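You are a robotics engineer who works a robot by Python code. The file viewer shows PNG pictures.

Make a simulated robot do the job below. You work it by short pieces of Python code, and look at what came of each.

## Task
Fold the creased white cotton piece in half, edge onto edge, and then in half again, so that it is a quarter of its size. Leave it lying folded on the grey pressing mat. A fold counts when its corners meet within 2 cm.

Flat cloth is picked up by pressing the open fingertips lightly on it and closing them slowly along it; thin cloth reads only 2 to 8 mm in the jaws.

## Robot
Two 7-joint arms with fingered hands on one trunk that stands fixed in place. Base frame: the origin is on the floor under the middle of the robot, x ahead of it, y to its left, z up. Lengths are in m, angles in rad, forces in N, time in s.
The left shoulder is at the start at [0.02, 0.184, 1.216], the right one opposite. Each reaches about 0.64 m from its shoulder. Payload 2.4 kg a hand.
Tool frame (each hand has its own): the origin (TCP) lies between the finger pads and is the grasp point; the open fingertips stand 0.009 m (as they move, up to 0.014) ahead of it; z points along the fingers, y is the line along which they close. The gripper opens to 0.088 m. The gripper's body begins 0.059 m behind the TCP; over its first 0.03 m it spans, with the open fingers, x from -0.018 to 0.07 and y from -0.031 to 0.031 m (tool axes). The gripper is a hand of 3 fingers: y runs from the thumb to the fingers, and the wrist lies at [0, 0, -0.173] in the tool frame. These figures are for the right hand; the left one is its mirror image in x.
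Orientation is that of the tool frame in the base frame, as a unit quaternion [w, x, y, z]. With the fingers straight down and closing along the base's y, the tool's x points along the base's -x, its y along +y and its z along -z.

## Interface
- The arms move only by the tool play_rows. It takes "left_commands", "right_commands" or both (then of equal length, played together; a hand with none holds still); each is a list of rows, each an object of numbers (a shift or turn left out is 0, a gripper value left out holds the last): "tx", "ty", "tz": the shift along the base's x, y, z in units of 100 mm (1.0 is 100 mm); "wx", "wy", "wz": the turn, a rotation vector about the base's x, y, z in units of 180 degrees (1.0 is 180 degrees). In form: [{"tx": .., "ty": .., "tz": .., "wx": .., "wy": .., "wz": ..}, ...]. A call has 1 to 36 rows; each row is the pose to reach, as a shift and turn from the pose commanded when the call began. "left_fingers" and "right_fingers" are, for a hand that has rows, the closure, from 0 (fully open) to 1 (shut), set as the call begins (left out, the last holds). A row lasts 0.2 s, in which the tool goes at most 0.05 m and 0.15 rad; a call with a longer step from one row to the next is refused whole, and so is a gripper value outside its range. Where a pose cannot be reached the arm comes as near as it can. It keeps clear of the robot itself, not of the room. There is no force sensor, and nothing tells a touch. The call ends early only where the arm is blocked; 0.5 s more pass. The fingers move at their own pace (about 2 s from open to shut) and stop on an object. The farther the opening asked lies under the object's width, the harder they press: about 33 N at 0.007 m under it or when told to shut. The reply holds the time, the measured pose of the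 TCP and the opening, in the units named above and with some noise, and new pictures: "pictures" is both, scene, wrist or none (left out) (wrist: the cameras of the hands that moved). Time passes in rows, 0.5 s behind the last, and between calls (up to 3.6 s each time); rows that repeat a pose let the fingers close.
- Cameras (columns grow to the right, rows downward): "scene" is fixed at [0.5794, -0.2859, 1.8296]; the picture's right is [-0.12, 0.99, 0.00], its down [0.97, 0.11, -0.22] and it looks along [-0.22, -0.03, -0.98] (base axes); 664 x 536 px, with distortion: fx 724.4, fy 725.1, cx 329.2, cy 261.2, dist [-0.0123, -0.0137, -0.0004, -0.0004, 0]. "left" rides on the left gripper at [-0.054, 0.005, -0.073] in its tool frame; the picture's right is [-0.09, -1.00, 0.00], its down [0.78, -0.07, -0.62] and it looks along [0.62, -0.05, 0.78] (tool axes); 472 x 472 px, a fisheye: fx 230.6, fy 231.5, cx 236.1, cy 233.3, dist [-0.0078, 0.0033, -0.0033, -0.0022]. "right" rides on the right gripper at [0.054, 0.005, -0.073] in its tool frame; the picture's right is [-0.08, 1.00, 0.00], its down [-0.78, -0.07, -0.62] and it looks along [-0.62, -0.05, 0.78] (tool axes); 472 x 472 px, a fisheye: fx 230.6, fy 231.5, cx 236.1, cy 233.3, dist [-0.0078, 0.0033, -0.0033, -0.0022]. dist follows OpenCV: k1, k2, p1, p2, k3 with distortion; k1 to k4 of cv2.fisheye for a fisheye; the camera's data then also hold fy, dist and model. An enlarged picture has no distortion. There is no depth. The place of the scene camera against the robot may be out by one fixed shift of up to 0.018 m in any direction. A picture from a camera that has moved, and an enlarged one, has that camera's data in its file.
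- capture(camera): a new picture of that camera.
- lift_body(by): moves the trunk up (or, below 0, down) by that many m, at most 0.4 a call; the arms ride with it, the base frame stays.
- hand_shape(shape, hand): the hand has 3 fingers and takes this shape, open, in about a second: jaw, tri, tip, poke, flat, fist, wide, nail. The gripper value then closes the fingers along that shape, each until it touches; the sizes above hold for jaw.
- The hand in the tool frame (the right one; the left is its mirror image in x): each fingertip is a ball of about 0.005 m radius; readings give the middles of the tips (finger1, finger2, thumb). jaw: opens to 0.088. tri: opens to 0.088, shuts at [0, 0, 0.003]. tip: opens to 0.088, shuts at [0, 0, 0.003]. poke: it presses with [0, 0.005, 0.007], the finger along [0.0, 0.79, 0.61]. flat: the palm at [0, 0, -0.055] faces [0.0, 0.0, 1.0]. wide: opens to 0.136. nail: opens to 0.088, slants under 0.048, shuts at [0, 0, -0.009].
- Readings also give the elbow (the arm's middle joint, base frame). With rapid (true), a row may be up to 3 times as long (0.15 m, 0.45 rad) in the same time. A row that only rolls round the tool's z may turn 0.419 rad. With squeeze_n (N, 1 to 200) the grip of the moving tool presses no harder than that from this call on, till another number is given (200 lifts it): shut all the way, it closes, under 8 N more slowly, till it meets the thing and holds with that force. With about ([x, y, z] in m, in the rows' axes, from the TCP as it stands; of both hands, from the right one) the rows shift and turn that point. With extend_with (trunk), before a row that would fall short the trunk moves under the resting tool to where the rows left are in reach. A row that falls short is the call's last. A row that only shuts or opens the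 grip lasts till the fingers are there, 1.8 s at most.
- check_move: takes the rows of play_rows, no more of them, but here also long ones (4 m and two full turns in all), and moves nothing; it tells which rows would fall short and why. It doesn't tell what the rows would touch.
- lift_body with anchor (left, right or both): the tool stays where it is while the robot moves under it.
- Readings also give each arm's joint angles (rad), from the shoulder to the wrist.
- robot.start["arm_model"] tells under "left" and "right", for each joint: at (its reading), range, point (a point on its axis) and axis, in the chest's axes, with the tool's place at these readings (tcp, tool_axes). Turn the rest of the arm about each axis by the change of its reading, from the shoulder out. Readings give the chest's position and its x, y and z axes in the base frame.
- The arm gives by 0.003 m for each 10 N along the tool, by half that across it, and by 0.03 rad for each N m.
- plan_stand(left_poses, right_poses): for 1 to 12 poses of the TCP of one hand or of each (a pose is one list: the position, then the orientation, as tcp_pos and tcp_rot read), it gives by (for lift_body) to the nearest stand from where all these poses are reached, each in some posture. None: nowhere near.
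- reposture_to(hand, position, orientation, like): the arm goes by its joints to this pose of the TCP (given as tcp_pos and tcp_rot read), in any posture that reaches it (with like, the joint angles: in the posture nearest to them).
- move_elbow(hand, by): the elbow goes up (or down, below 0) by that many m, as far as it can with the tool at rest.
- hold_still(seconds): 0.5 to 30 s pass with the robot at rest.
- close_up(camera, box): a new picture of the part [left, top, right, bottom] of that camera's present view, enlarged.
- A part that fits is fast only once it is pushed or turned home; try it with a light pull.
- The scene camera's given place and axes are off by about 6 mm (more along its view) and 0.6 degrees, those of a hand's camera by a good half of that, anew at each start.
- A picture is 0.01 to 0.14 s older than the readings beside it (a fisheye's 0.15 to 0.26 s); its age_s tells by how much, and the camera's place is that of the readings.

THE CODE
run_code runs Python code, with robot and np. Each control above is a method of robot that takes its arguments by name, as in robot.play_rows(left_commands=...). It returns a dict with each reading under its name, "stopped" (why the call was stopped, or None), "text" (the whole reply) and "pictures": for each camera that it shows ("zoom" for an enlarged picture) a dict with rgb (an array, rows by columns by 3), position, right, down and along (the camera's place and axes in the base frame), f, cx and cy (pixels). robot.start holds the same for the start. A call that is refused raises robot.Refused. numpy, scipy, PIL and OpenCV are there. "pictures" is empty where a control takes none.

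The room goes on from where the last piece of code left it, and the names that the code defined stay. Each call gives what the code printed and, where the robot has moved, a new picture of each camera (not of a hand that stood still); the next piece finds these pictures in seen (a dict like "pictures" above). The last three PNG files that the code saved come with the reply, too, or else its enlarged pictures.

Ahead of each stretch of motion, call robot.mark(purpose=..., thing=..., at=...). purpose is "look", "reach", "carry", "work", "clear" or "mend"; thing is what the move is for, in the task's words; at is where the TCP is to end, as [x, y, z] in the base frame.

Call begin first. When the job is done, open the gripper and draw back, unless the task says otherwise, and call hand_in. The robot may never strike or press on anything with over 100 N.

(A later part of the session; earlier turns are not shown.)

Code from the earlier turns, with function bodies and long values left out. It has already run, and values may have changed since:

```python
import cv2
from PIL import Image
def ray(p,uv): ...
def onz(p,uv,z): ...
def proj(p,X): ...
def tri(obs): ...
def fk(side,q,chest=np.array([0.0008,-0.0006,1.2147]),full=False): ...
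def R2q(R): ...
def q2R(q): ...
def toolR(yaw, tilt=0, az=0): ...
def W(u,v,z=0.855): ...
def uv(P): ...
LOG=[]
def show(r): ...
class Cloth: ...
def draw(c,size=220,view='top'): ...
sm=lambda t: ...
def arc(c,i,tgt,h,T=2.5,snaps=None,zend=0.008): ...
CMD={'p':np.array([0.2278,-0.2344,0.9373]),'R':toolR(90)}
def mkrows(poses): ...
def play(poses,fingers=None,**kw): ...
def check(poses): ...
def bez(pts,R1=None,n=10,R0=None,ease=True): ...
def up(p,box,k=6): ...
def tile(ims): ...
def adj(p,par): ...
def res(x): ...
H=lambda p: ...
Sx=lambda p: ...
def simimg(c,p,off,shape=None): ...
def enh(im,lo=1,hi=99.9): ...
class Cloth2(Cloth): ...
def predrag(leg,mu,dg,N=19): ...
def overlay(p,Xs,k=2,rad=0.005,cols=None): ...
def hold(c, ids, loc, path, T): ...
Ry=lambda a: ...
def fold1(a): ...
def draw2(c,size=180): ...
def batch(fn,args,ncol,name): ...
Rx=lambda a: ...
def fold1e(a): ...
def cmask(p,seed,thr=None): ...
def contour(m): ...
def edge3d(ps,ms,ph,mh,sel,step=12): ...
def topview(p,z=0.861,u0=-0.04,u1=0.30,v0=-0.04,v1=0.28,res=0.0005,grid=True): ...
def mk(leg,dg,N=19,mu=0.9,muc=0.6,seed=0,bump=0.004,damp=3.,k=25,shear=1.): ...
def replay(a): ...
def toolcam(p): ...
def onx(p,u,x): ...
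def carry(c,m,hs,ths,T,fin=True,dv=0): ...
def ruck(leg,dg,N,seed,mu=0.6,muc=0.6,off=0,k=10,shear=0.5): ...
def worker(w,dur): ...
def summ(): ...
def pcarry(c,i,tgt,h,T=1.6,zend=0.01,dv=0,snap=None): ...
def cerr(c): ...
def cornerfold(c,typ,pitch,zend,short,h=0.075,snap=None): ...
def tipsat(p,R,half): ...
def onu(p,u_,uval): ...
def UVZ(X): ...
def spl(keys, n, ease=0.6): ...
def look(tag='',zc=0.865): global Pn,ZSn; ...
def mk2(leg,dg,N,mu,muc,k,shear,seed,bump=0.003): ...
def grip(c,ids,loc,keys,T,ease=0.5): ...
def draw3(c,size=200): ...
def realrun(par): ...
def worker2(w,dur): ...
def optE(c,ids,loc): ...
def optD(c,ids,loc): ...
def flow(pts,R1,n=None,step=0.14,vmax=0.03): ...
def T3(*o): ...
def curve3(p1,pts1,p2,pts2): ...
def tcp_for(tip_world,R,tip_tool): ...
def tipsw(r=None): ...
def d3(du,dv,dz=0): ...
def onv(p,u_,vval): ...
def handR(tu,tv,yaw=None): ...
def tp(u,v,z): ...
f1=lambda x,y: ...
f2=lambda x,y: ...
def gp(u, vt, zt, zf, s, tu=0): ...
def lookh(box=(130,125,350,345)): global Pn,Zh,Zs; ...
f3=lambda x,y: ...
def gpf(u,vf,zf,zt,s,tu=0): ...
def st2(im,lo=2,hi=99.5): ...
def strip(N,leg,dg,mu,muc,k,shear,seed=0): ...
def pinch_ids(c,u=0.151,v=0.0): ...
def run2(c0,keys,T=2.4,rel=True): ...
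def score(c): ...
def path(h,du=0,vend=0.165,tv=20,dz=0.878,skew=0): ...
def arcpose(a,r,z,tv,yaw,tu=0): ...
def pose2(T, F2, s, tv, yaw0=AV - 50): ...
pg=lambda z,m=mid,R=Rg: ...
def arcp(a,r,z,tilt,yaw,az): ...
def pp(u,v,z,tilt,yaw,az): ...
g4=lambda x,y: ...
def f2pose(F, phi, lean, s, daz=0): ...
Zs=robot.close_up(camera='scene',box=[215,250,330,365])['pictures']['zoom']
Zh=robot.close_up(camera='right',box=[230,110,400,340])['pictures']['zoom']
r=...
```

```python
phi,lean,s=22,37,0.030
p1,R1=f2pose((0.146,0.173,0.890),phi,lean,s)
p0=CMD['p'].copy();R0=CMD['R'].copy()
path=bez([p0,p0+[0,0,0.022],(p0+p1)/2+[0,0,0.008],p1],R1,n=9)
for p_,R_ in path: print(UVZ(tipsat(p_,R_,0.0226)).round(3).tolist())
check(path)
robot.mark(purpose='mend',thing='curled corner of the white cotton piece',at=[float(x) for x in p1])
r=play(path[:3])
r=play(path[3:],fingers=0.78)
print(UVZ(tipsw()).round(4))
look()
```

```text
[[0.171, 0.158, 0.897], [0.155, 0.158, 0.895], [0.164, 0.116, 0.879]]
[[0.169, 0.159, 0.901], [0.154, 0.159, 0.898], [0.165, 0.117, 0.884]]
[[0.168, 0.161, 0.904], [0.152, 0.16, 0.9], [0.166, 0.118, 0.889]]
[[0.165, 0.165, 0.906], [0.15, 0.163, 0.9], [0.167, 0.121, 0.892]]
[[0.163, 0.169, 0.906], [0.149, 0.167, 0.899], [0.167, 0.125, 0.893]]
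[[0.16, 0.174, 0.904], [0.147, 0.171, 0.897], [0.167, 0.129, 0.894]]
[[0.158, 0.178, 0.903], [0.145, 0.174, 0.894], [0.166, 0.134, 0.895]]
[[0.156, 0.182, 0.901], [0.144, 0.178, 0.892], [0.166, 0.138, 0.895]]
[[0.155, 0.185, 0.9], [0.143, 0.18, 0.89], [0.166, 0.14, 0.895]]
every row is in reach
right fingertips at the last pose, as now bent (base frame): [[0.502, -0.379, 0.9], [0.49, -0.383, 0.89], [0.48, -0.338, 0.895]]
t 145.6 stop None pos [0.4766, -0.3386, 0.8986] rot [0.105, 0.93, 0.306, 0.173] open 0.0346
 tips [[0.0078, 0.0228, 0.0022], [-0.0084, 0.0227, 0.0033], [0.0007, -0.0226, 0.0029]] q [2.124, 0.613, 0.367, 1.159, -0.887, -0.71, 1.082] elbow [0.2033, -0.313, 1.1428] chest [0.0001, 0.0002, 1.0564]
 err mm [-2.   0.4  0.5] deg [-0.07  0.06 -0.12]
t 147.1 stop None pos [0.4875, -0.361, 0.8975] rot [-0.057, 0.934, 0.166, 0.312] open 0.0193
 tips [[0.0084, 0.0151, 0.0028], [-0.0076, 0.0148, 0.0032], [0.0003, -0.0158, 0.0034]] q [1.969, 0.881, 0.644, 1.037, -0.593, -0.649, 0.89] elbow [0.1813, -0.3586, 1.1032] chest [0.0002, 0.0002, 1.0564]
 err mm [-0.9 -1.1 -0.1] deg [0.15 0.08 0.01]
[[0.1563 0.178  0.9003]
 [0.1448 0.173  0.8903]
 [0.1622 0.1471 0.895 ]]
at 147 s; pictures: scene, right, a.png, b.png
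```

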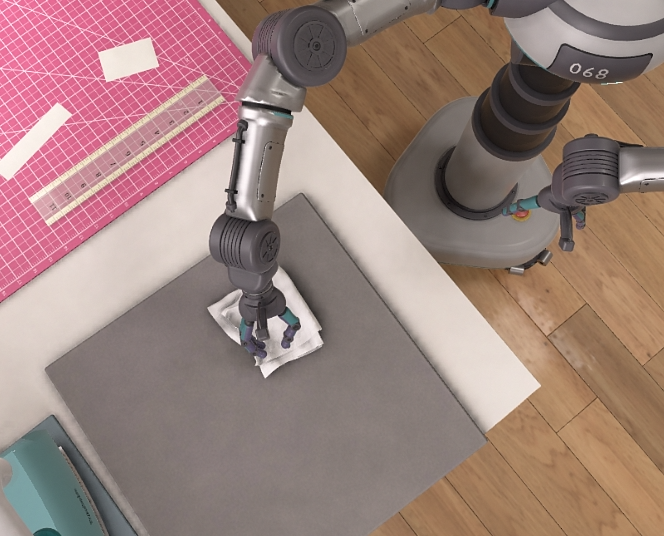

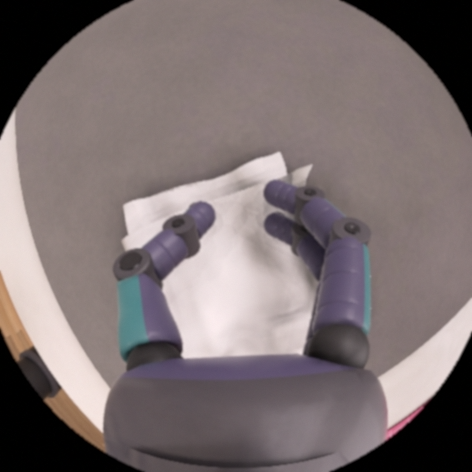

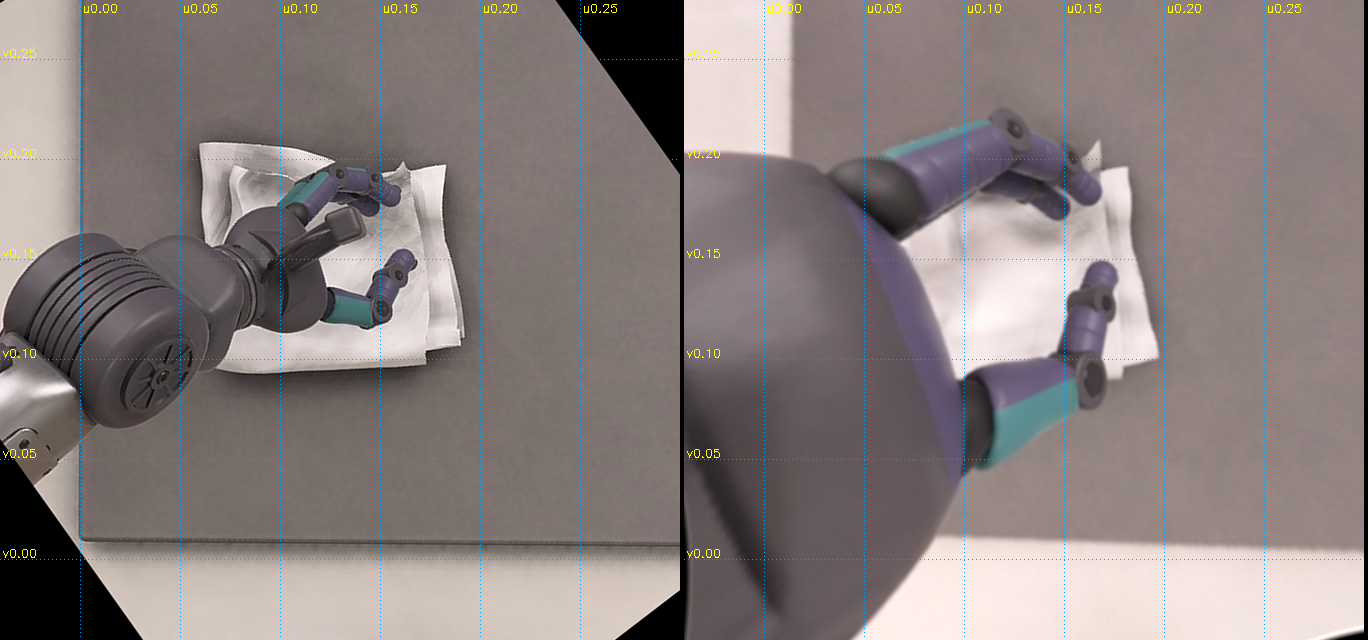

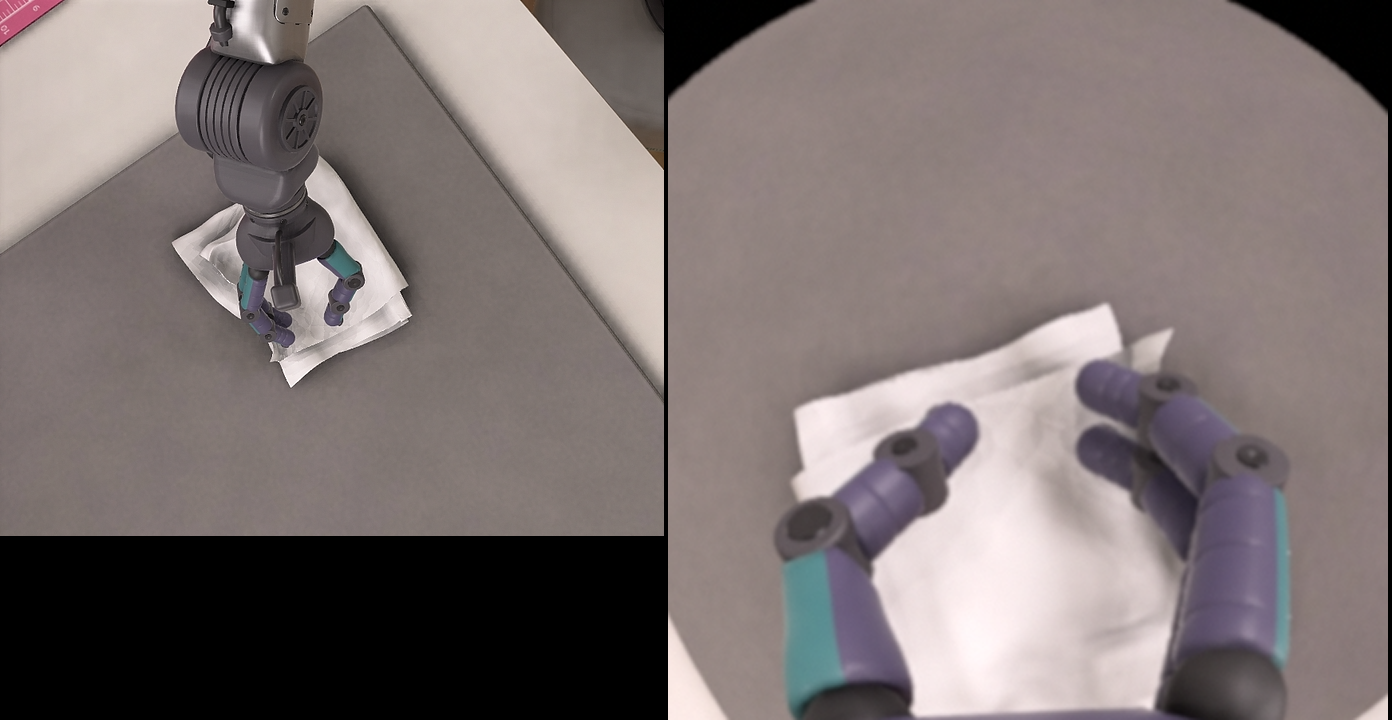

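```python
ZhOld=Zh
lookh((190,110,360,280))
Image.fromarray(cv2.resize(Zs['rgb'],None,fx=2,fy=2,interpolation=cv2.INTER_CUBIC)).save('a.png')
Zs=robot.close_up(camera='scene',box=[230,300,320,390])['pictures']['zoom']
Image.fromarray(cv2.resize(Zs['rgb'],None,fx=2,fy=2,interpolation=cv2.INTER_CUBIC)).save('a.png')
Image.fromarray(cv2.resize(Zh['rgb'],None,fx=2,fy=2,interpolation=cv2.INTER_CUBIC)).save('b.png')
print(UVZ(Zh['position']))
```

```text
[[0.15255178 0.16359111 0.988     ]]
at 147 s; pictures: a.png, b.png
```

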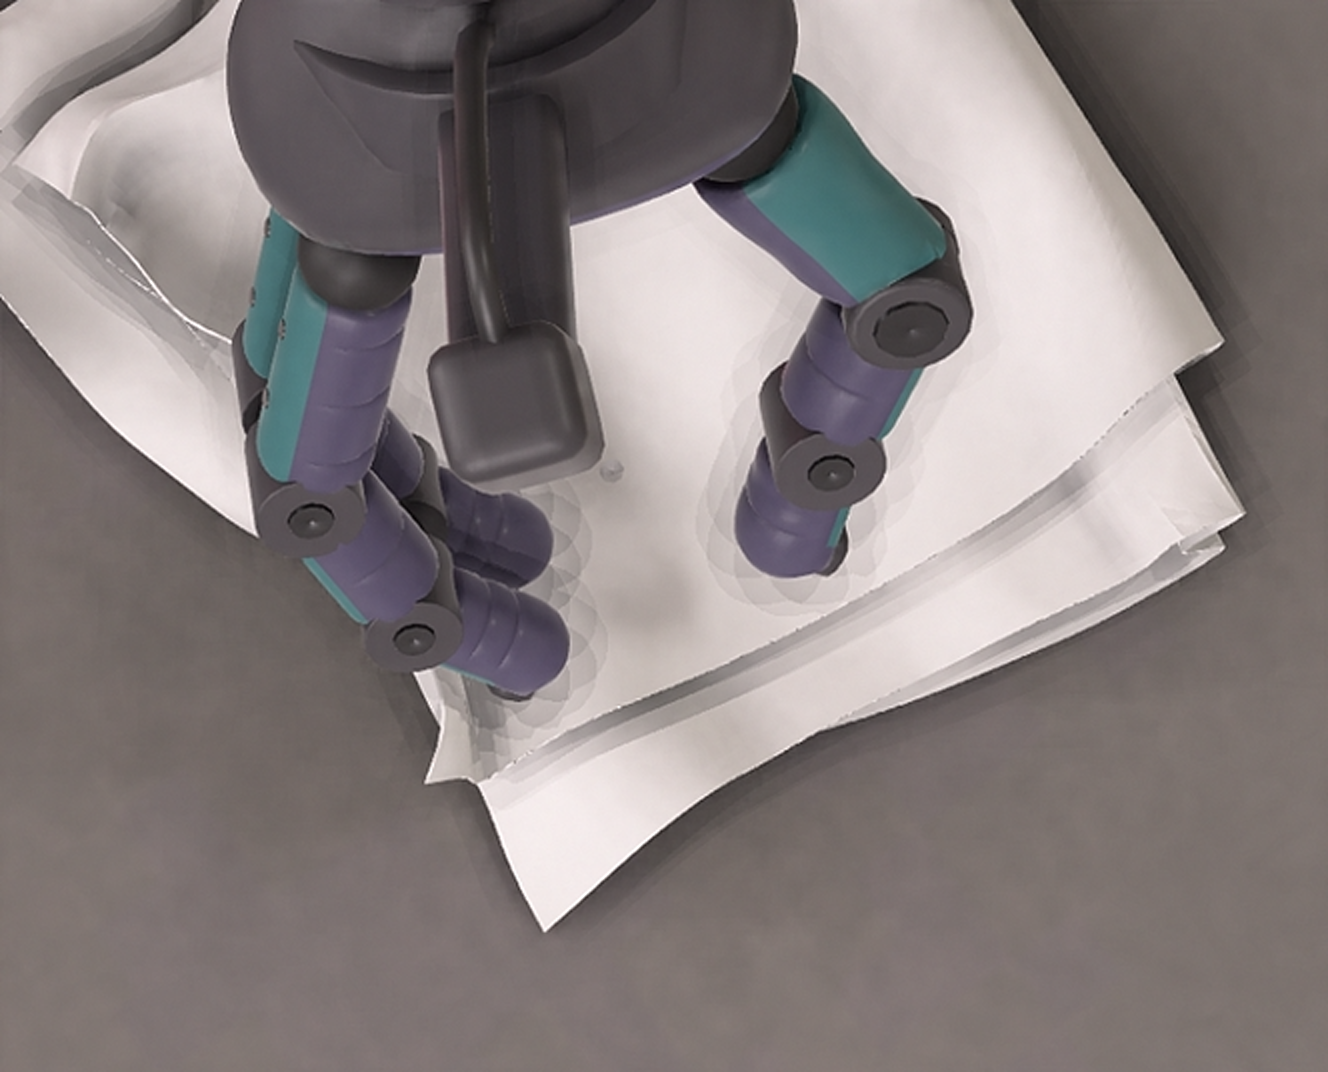

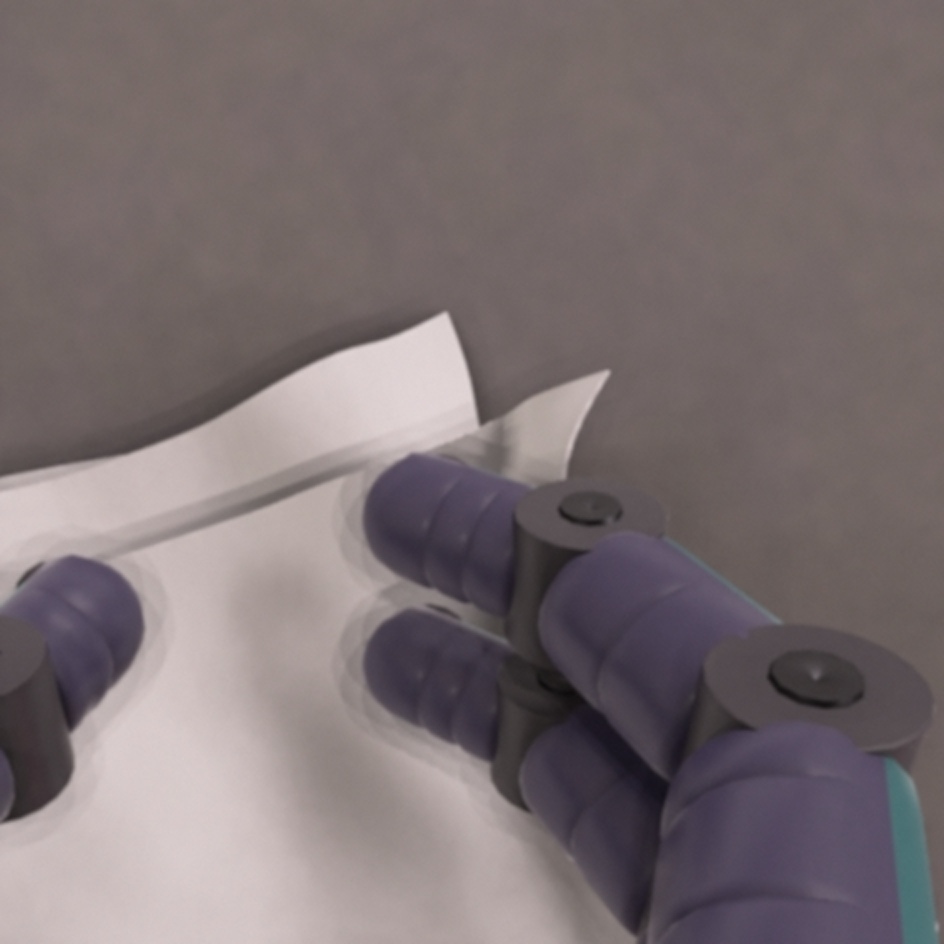

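```python
print('B',T3((H(Zh),f2(610,370)),(H(ZhOld),f2(547,388))), T3((Sx(Zs),f2(425,783)),(H(ZhOld),f2(547,388))),T3((Sx(Zs),f2(425,783)),(H(Zh),f2(610,370))))
print('A',T3((H(Zh),f2(447,312)),(H(ZhOld),f2(396,220))), T3((Sx(Zs),f2(546,932)),(H(ZhOld),f2(396,220))),T3((Sx(Zs),f2(546,932)),(H(Zh),f2(447,312))))
# free edge of outer flap
pts=[(610,370),(580,380),(540,394),(510,412),(480,427),(420,450),(340,480),(250,510),(160,538),(105,555)]
old=[(547,388),(500,374),(470,362),(440,350),(410,352),(385,358),(340,356),(290,353),(230,353),(160,357),(100,363),(10,375)]
curve3(H(Zh),[f2(*p) for p in pts],H(ZhOld),[f2(*p) for p in old])
print(UVZ(onz(Sx(Zs),np.array([f2(*p) for p in [(484,781),(540,745),(620,708),(700,672),(820,620),(900,570)]]),0.871)).round(4))
```

```text
B ([0.1627, 0.1992, 0.8902], [1.4, 1.4]) ([0.1636, 0.1974, 0.8907], [1.3, 1.3]) ([0.1642, 0.1984, 0.8933], [1.0, 1.0])
A ([0.1821, 0.1979, 0.855], [1.8, 1.8]) ([0.1813, 0.1974, 0.8538], [0.7, 0.7]) ([0.1825, 0.1976, 0.86], [0.3, 0.3])
   (304.75, 184.75) ([0.1627, 0.1992, 0.8902], [1.4, 1.4])
   (289.75, 189.75) ([0.1634, 0.1964, 0.8917], [0.7, 0.7])
   (269.75, 196.75) ([0.1644, 0.193, 0.8924], [0.0, 0.0])
   (254.75, 205.75) ([0.1647, 0.1913, 0.8877], [0.0, 0.0])
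   (239.75, 213.25) ([0.1654, 0.1897, 0.8819], [0.0, 0.0])
   (209.75, 224.75) ([0.1667, 0.1844, 0.8773], [0.0, 0.0])
   (169.75, 239.75) ([0.1677, 0.1756, 0.8772], [0.0, 0.0])
   (124.75, 254.75) ([0.1695, 0.1659, 0.8743], [0.0, 0.0])
   (79.75, 268.75) ([0.1715, 0.1557, 0.8728], [0.0, 0.0])
   (52.25, 277.25) ([0.1726, 0.1494, 0.8725], [0.0, 0.0])
[[0.166  0.1932 0.871 ]
 [0.1663 0.1859 0.871 ]
 [0.1681 0.1764 0.871 ]
 [0.17   0.1669 0.871 ]
 [0.173  0.1527 0.871 ]
 [0.1736 0.1422 0.871 ]]
at 147 s; pictures: none, as the robot has not moved
```

```python
P=lambda u,v,z:f2pose((u,v,z),phi,lean,s)[0]
path=bez([CMD['p'],P(0.1455,0.190,0.889),P(0.145,0.200,0.880),P(0.145,0.200,0.8665)],n=8)
robot.mark(purpose='mend',thing='curled corner of the white cotton piece',at=[float(x) for x in path[-1][0]])
r=play(path)
print(UVZ(tipsw()).round(4))
def look2(hb=(170,110,340,280),sb=(230,305,320,395)):
    global Zh,Zs,ZhOld
    ZhOld=Zh
    Zh=robot.close_up(camera='right',box=list(hb))['pictures']['zoom']
    Zs=robot.close_up(camera='scene',box=list(sb))['pictures']['zoom']
    Image.fromarray(cv2.resize(Zs['rgb'],None,fx=2,fy=2,interpolation=cv2.INTER_CUBIC)).save('a.png')
    Image.fromarray(cv2.resize(Zh['rgb'],None,fx=2,fy=2,interpolation=cv2.INTER_CUBIC)).save('b.png')
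look2()
```

```text
t 149.3 stop None pos [0.5042, -0.3809, 0.8756] rot [-0.054, 0.934, 0.166, 0.313] open 0.019
 tips [[0.0084, 0.0151, 0.0028], [-0.0082, 0.014, 0.0024], [0.0003, -0.0158, 0.0034]] q [1.714, 0.782, 0.801, 0.654, -0.445, -0.787, 0.679] elbow [0.2019, -0.3402, 1.0638] chest [-0.0, 0.0005, 1.0564]
 err mm [-1.6 -0.3  1.5] deg [-0.16 -0.08 -0.11]
[[0.1553 0.204  0.8785]
 [0.1432 0.1979 0.8688]
 [0.1613 0.1731 0.873 ]]
at 149 s; pictures: scene, right, a.png, b.png
```

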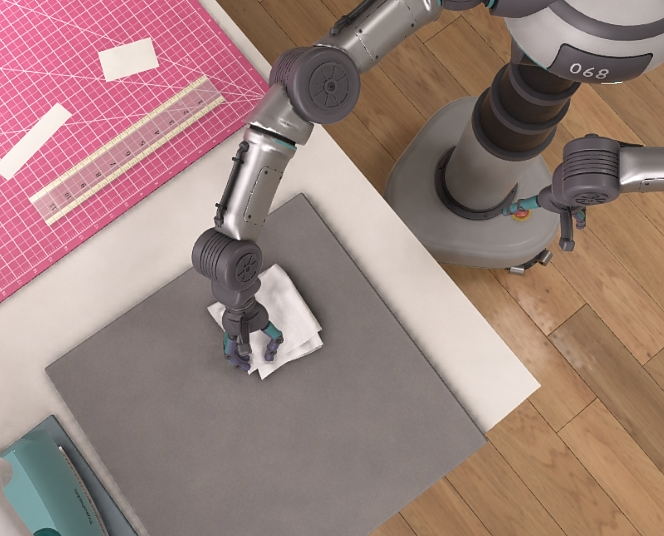

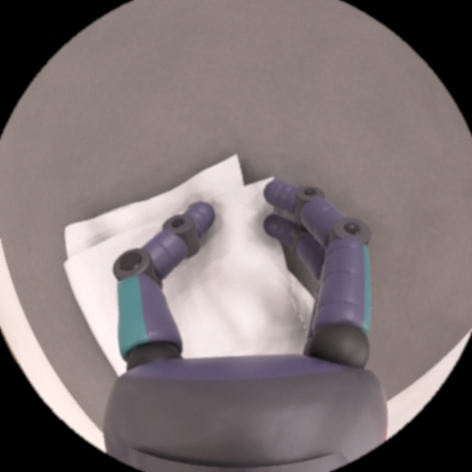

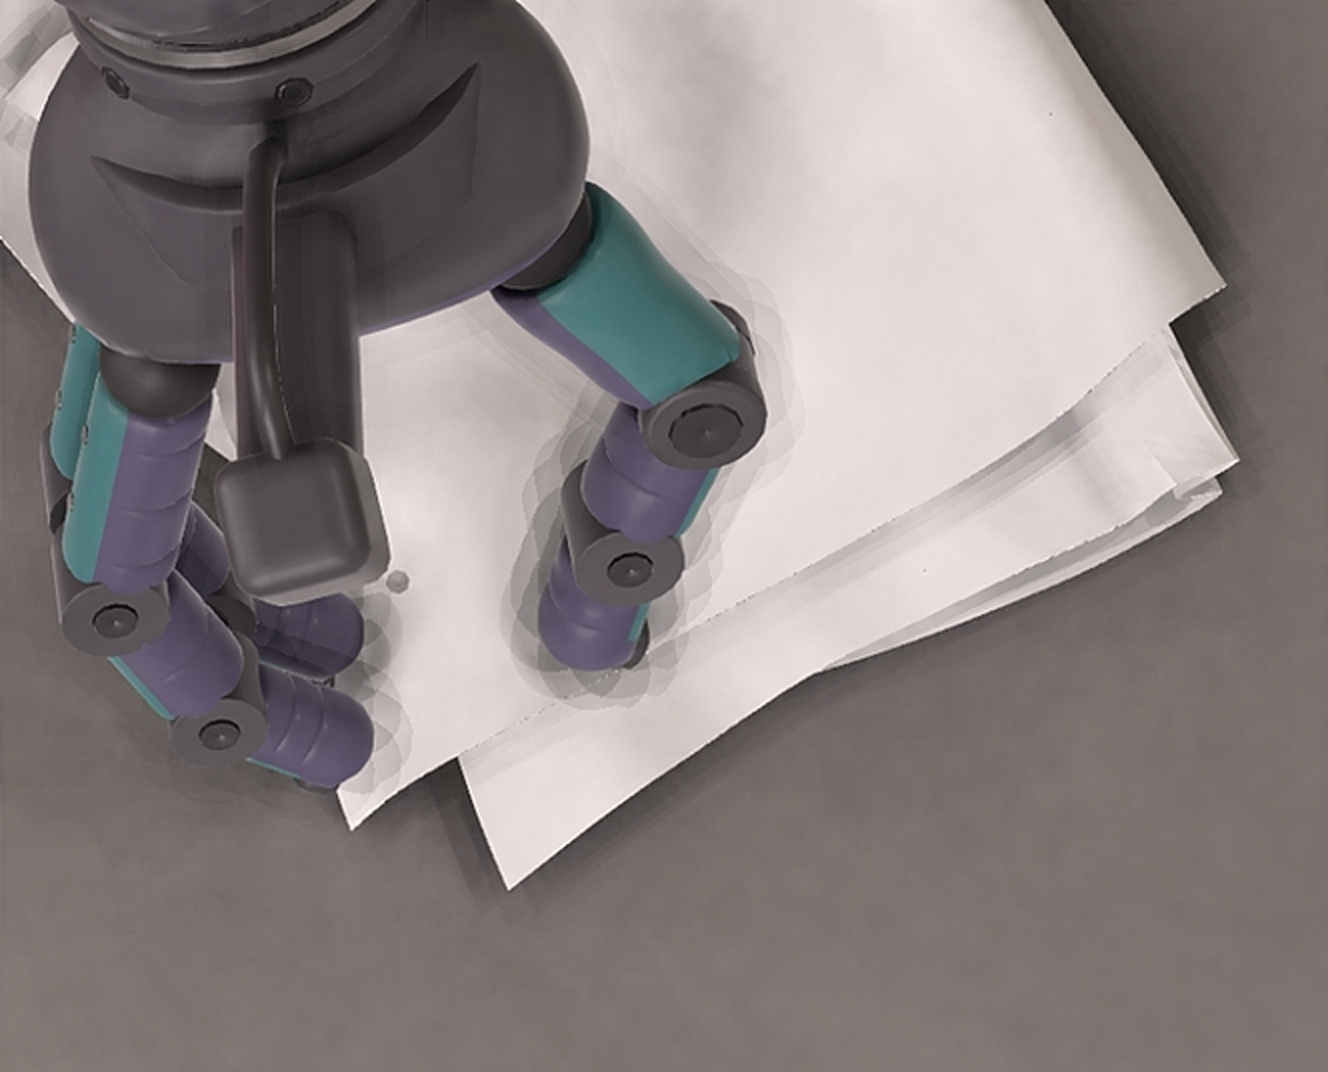

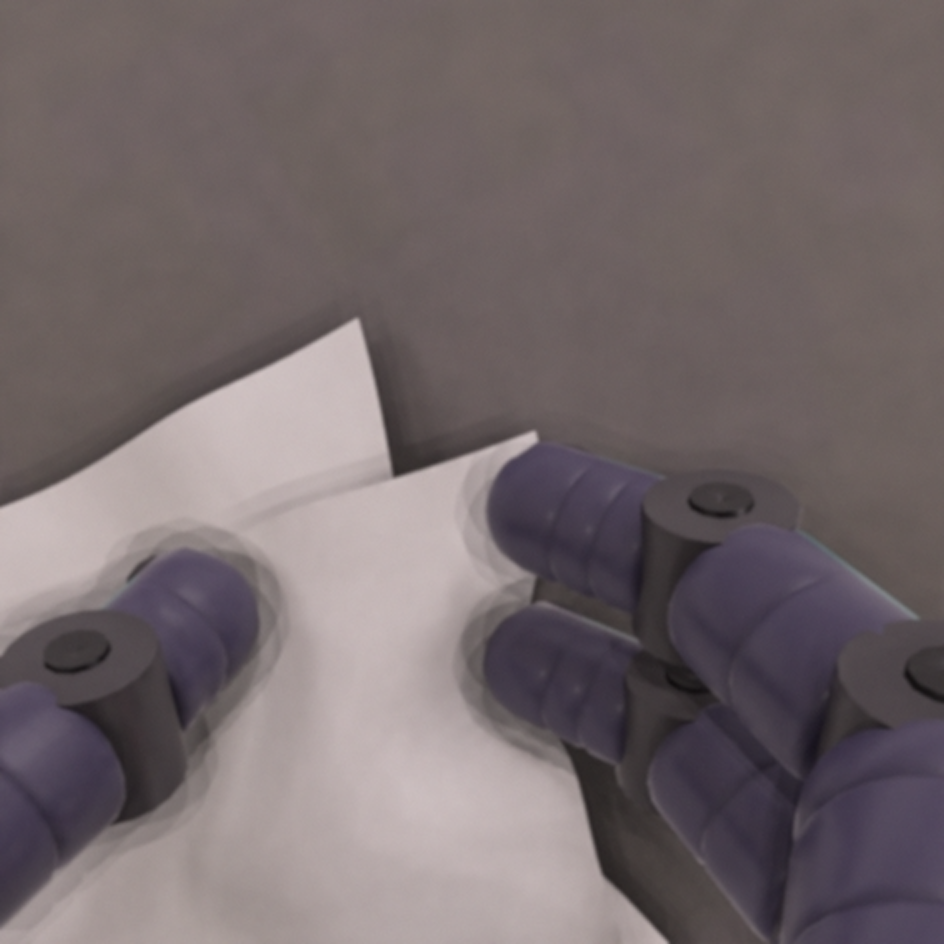

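```python
print('B',T3((Sx(Zs),f2(352,830)),(H(Zh),f2(535,431))), UVZ(onz(Sx(Zs),f2(352,830),0.867)).round(4),UVZ(onz(H(Zh),f2(535,431),0.867)).round(4))
print('A',T3((Sx(Zs),f2(510,890)),(H(Zh),f2(358,318))),UVZ(onz(Sx(Zs),f2(510,890),0.861)).round(4),T3((H(ZhOld),f2(447,312)),(H(Zh),f2(358,318))))
print('hem',UVZ(onz(H(Zh),np.array([f2(*p) for p in [(535,431),(533,580),(533,598),(563,742),(602,872),(665,940)]]),0.865)).round(4))
print('free',UVZ(onz(H(Zh),np.array([f2(*p) for p in [(535,431),(393,477),(240,525)]]),0.868)).round(4))
print('A edge',UVZ(onz(H(Zh),np.array([f2(*p) for p in [(393,477),(358,318),(180,410),(50,488)]]),0.863)).round(4))
Image.fromarray(overlay(H(Zh),tipsw())).save('b.png')
Pn=robot.capture(camera='right')['pictures']['right']
Image.fromarray(up(Pn,(50,130,350,380),4)).save('a.png')
```

```text
B ([0.1664, 0.2115, 0.8572], [1.1, 1.1]) [[0.1669 0.212  0.867 ]] [[0.1655 0.2086 0.867 ]]
A ([0.1824, 0.2003, 0.8642], [1.2, 1.2]) [[0.182  0.2017 0.861 ]] ([0.1844, 0.1996, 0.855], [1.0, 1.0])
hem [[0.1658 0.209  0.865 ]
 [0.1536 0.2029 0.865 ]
 [0.1521 0.2022 0.865 ]
 [0.139  0.1989 0.865 ]
 [0.1266 0.1969 0.865 ]
 [0.1184 0.1994 0.865 ]]
free [[0.1653 0.2084 0.868 ]
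 [0.1673 0.1954 0.868 ]
 [0.1696 0.1811 0.868 ]]
A edge [[0.1682 0.1957 0.863 ]
 [0.183  0.1992 0.863 ]
 [0.1829 0.1804 0.863 ]
 [0.1819 0.1658 0.863 ]]
at 149 s; pictures: b.png, a.png
```

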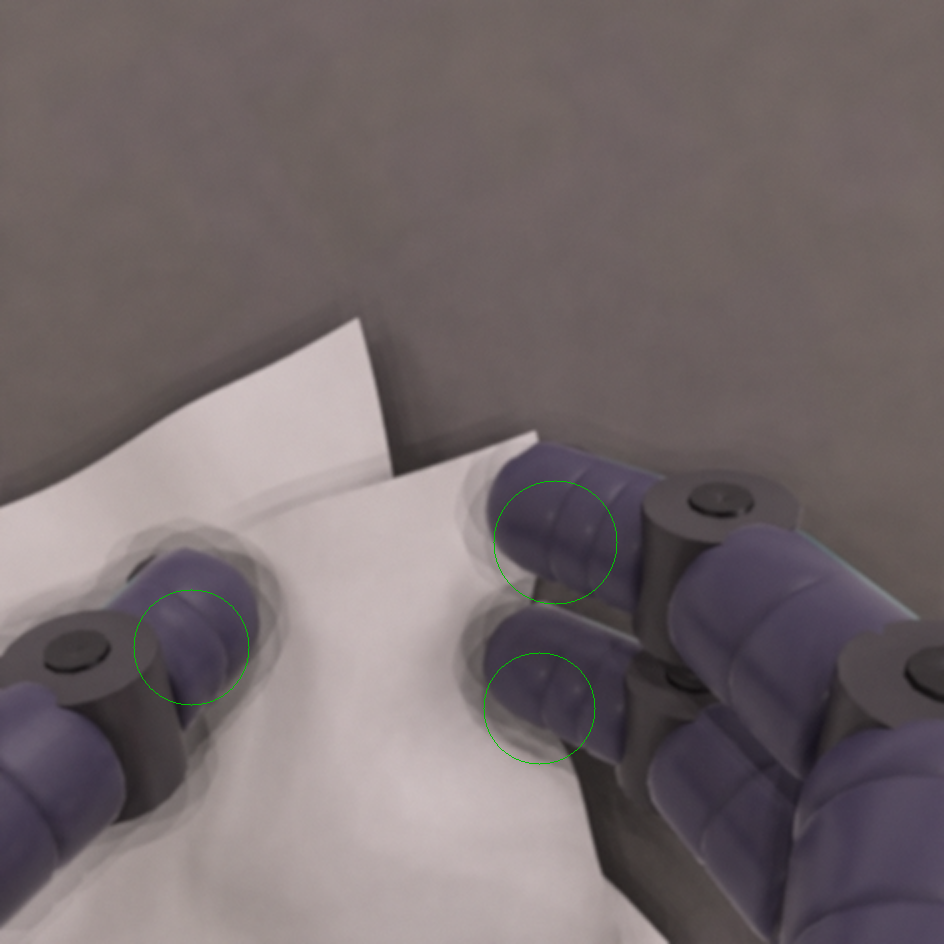

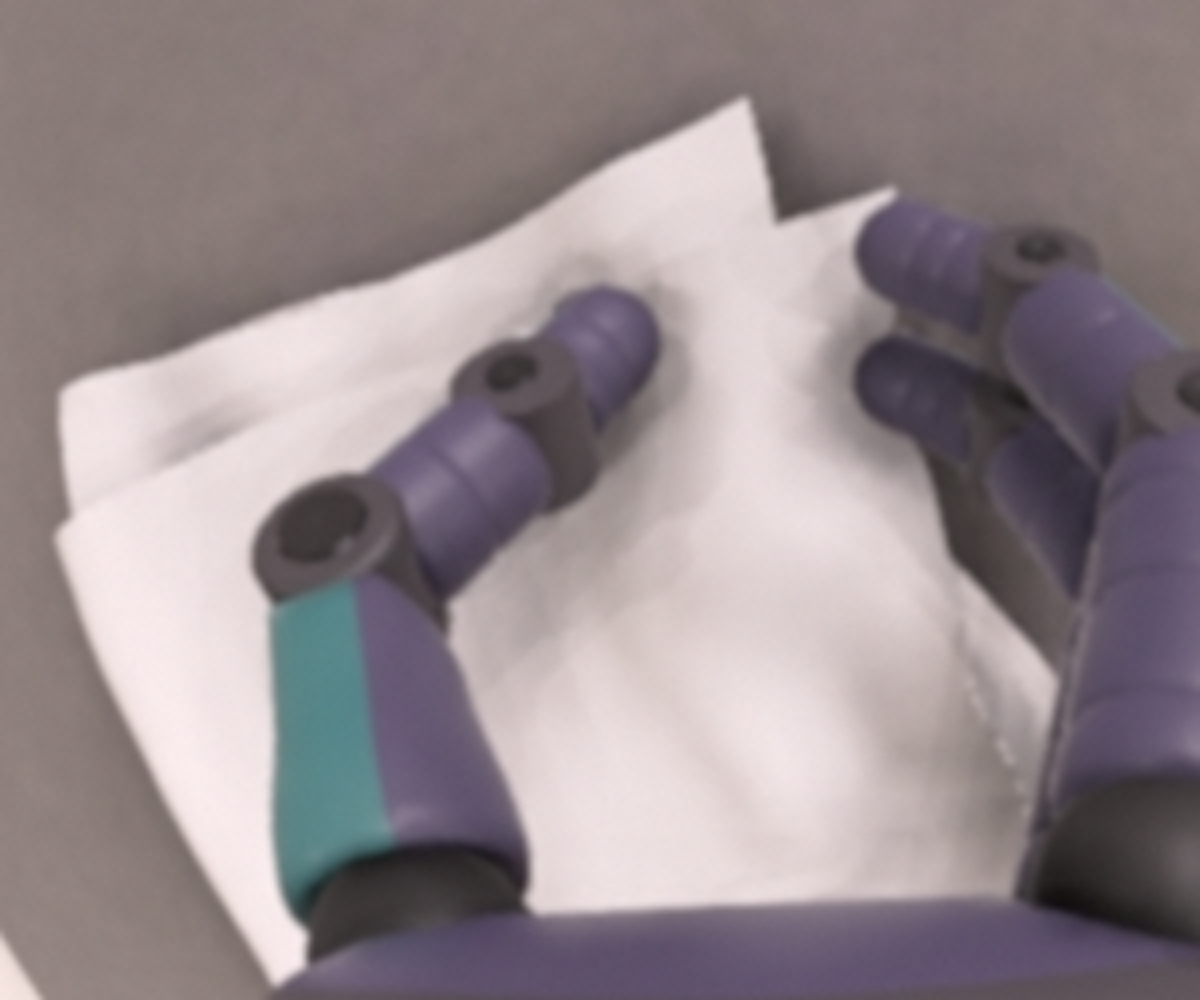

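```python
robot.mark(purpose='mend',thing='curled corner of the white cotton piece',at=[float(x) for x in CMD['p']])
r=play([(CMD['p'],CMD['R'])],fingers=1.0,squeeze_n=12)
print(UVZ(tipsw()).round(4))
look2()
```

```text
t 150.0 stop None pos [0.5034, -0.3817, 0.8759] rot [-0.053, 0.934, 0.166, 0.313] open 0.0061
 tips [[0.0076, 0.0094, 0.0036], [-0.0083, 0.0117, 0.0036], [-0.0003, -0.0083, 0.003]] q [1.716, 0.784, 0.801, 0.653, -0.447, -0.787, 0.679] elbow [0.2031, -0.3401, 1.0661] chest [-0.0001, 0.0004, 1.0564]
 err mm [-2.4 -1.1  1.8] deg [-0.26 -0.1  -0.14]
[[0.1562 0.1987 0.8776]
 [0.1435 0.1961 0.8681]
 [0.1566 0.1798 0.8733]]
at 150 s; pictures: scene, right, a.png, b.png
```

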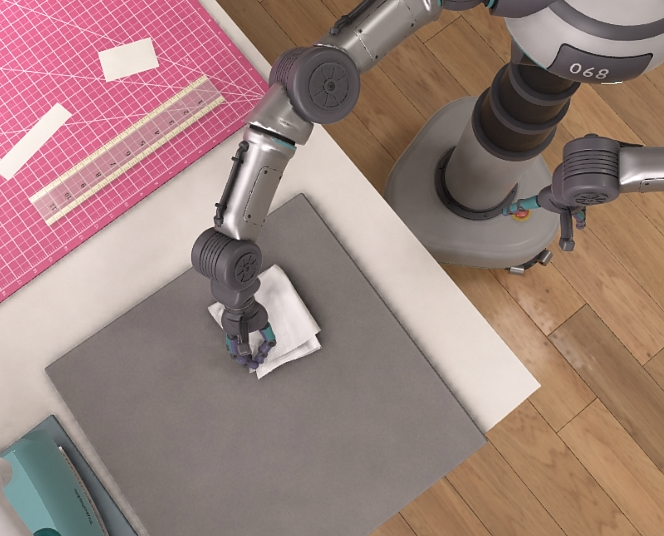

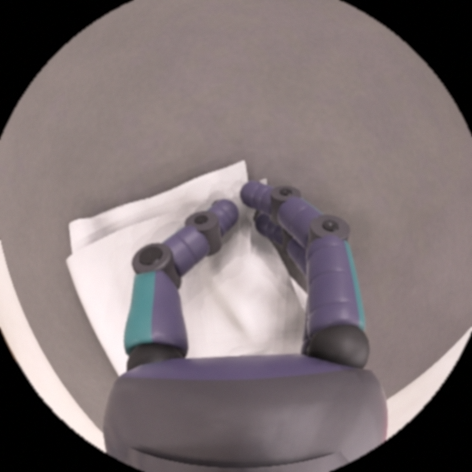

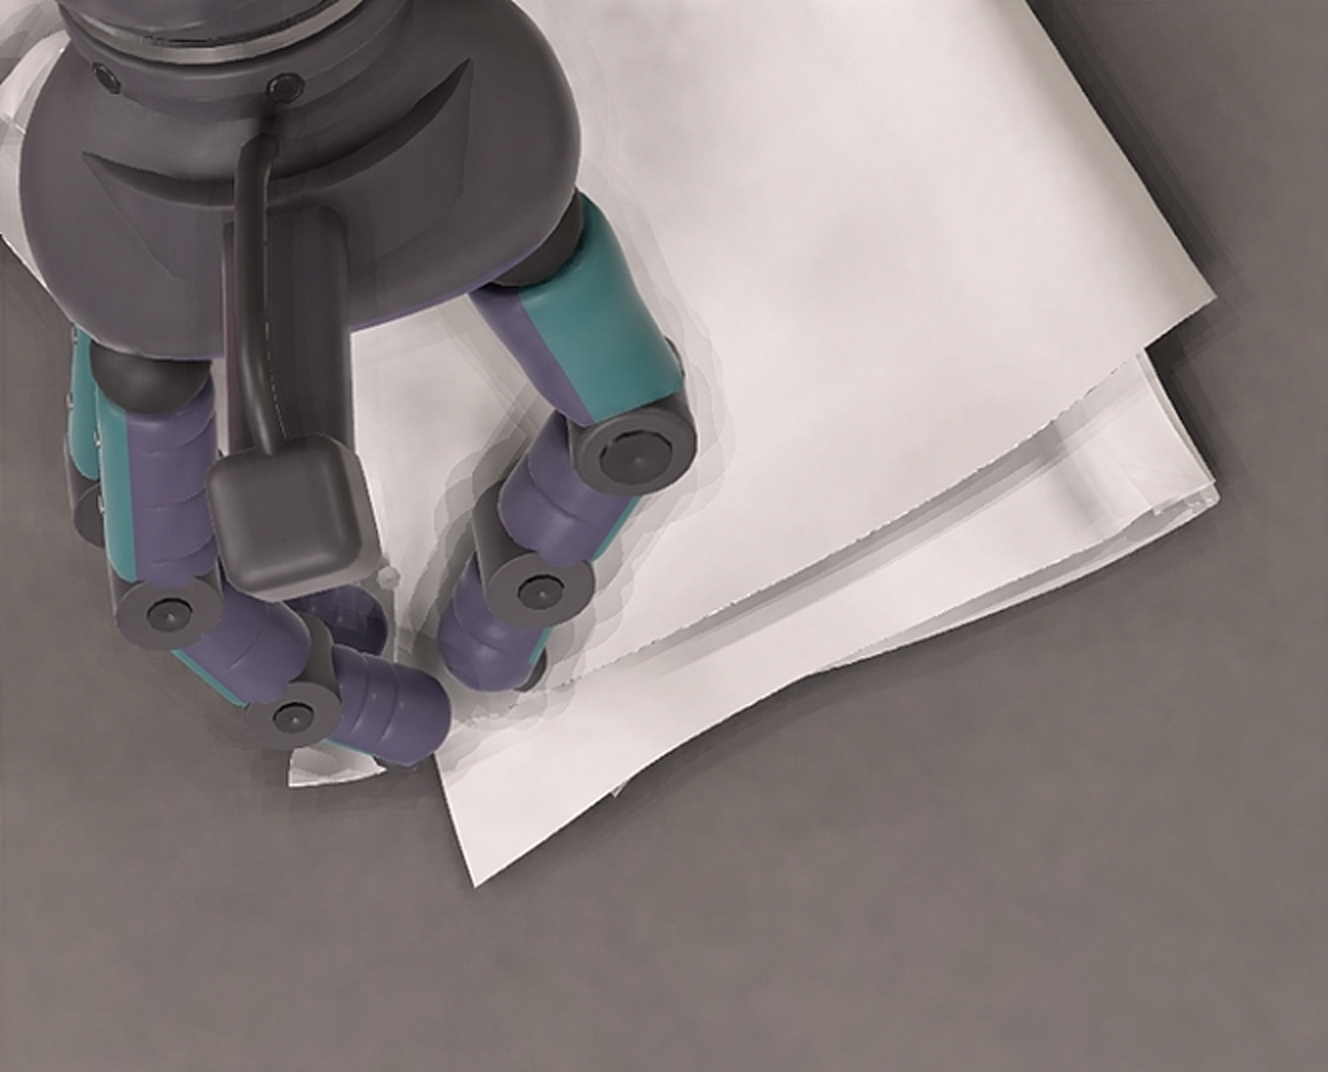

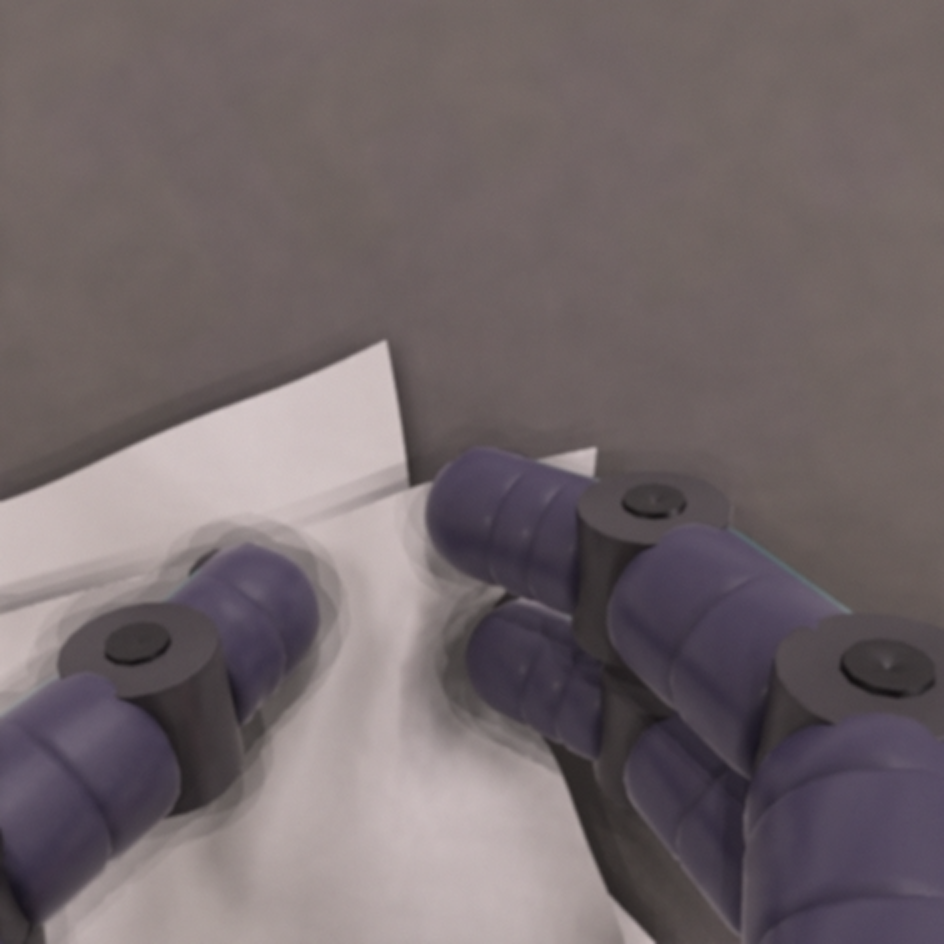

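```python
r=robot.capture(camera='right');Pn=r['pictures']['right'];print(r['text'][:900])
look2()
Image.fromarray(up(Pn,(50,130,350,380),4)).save('c.png')
```

```text
taken
at 151 s; pictures: a.png, b.png, c.png
```

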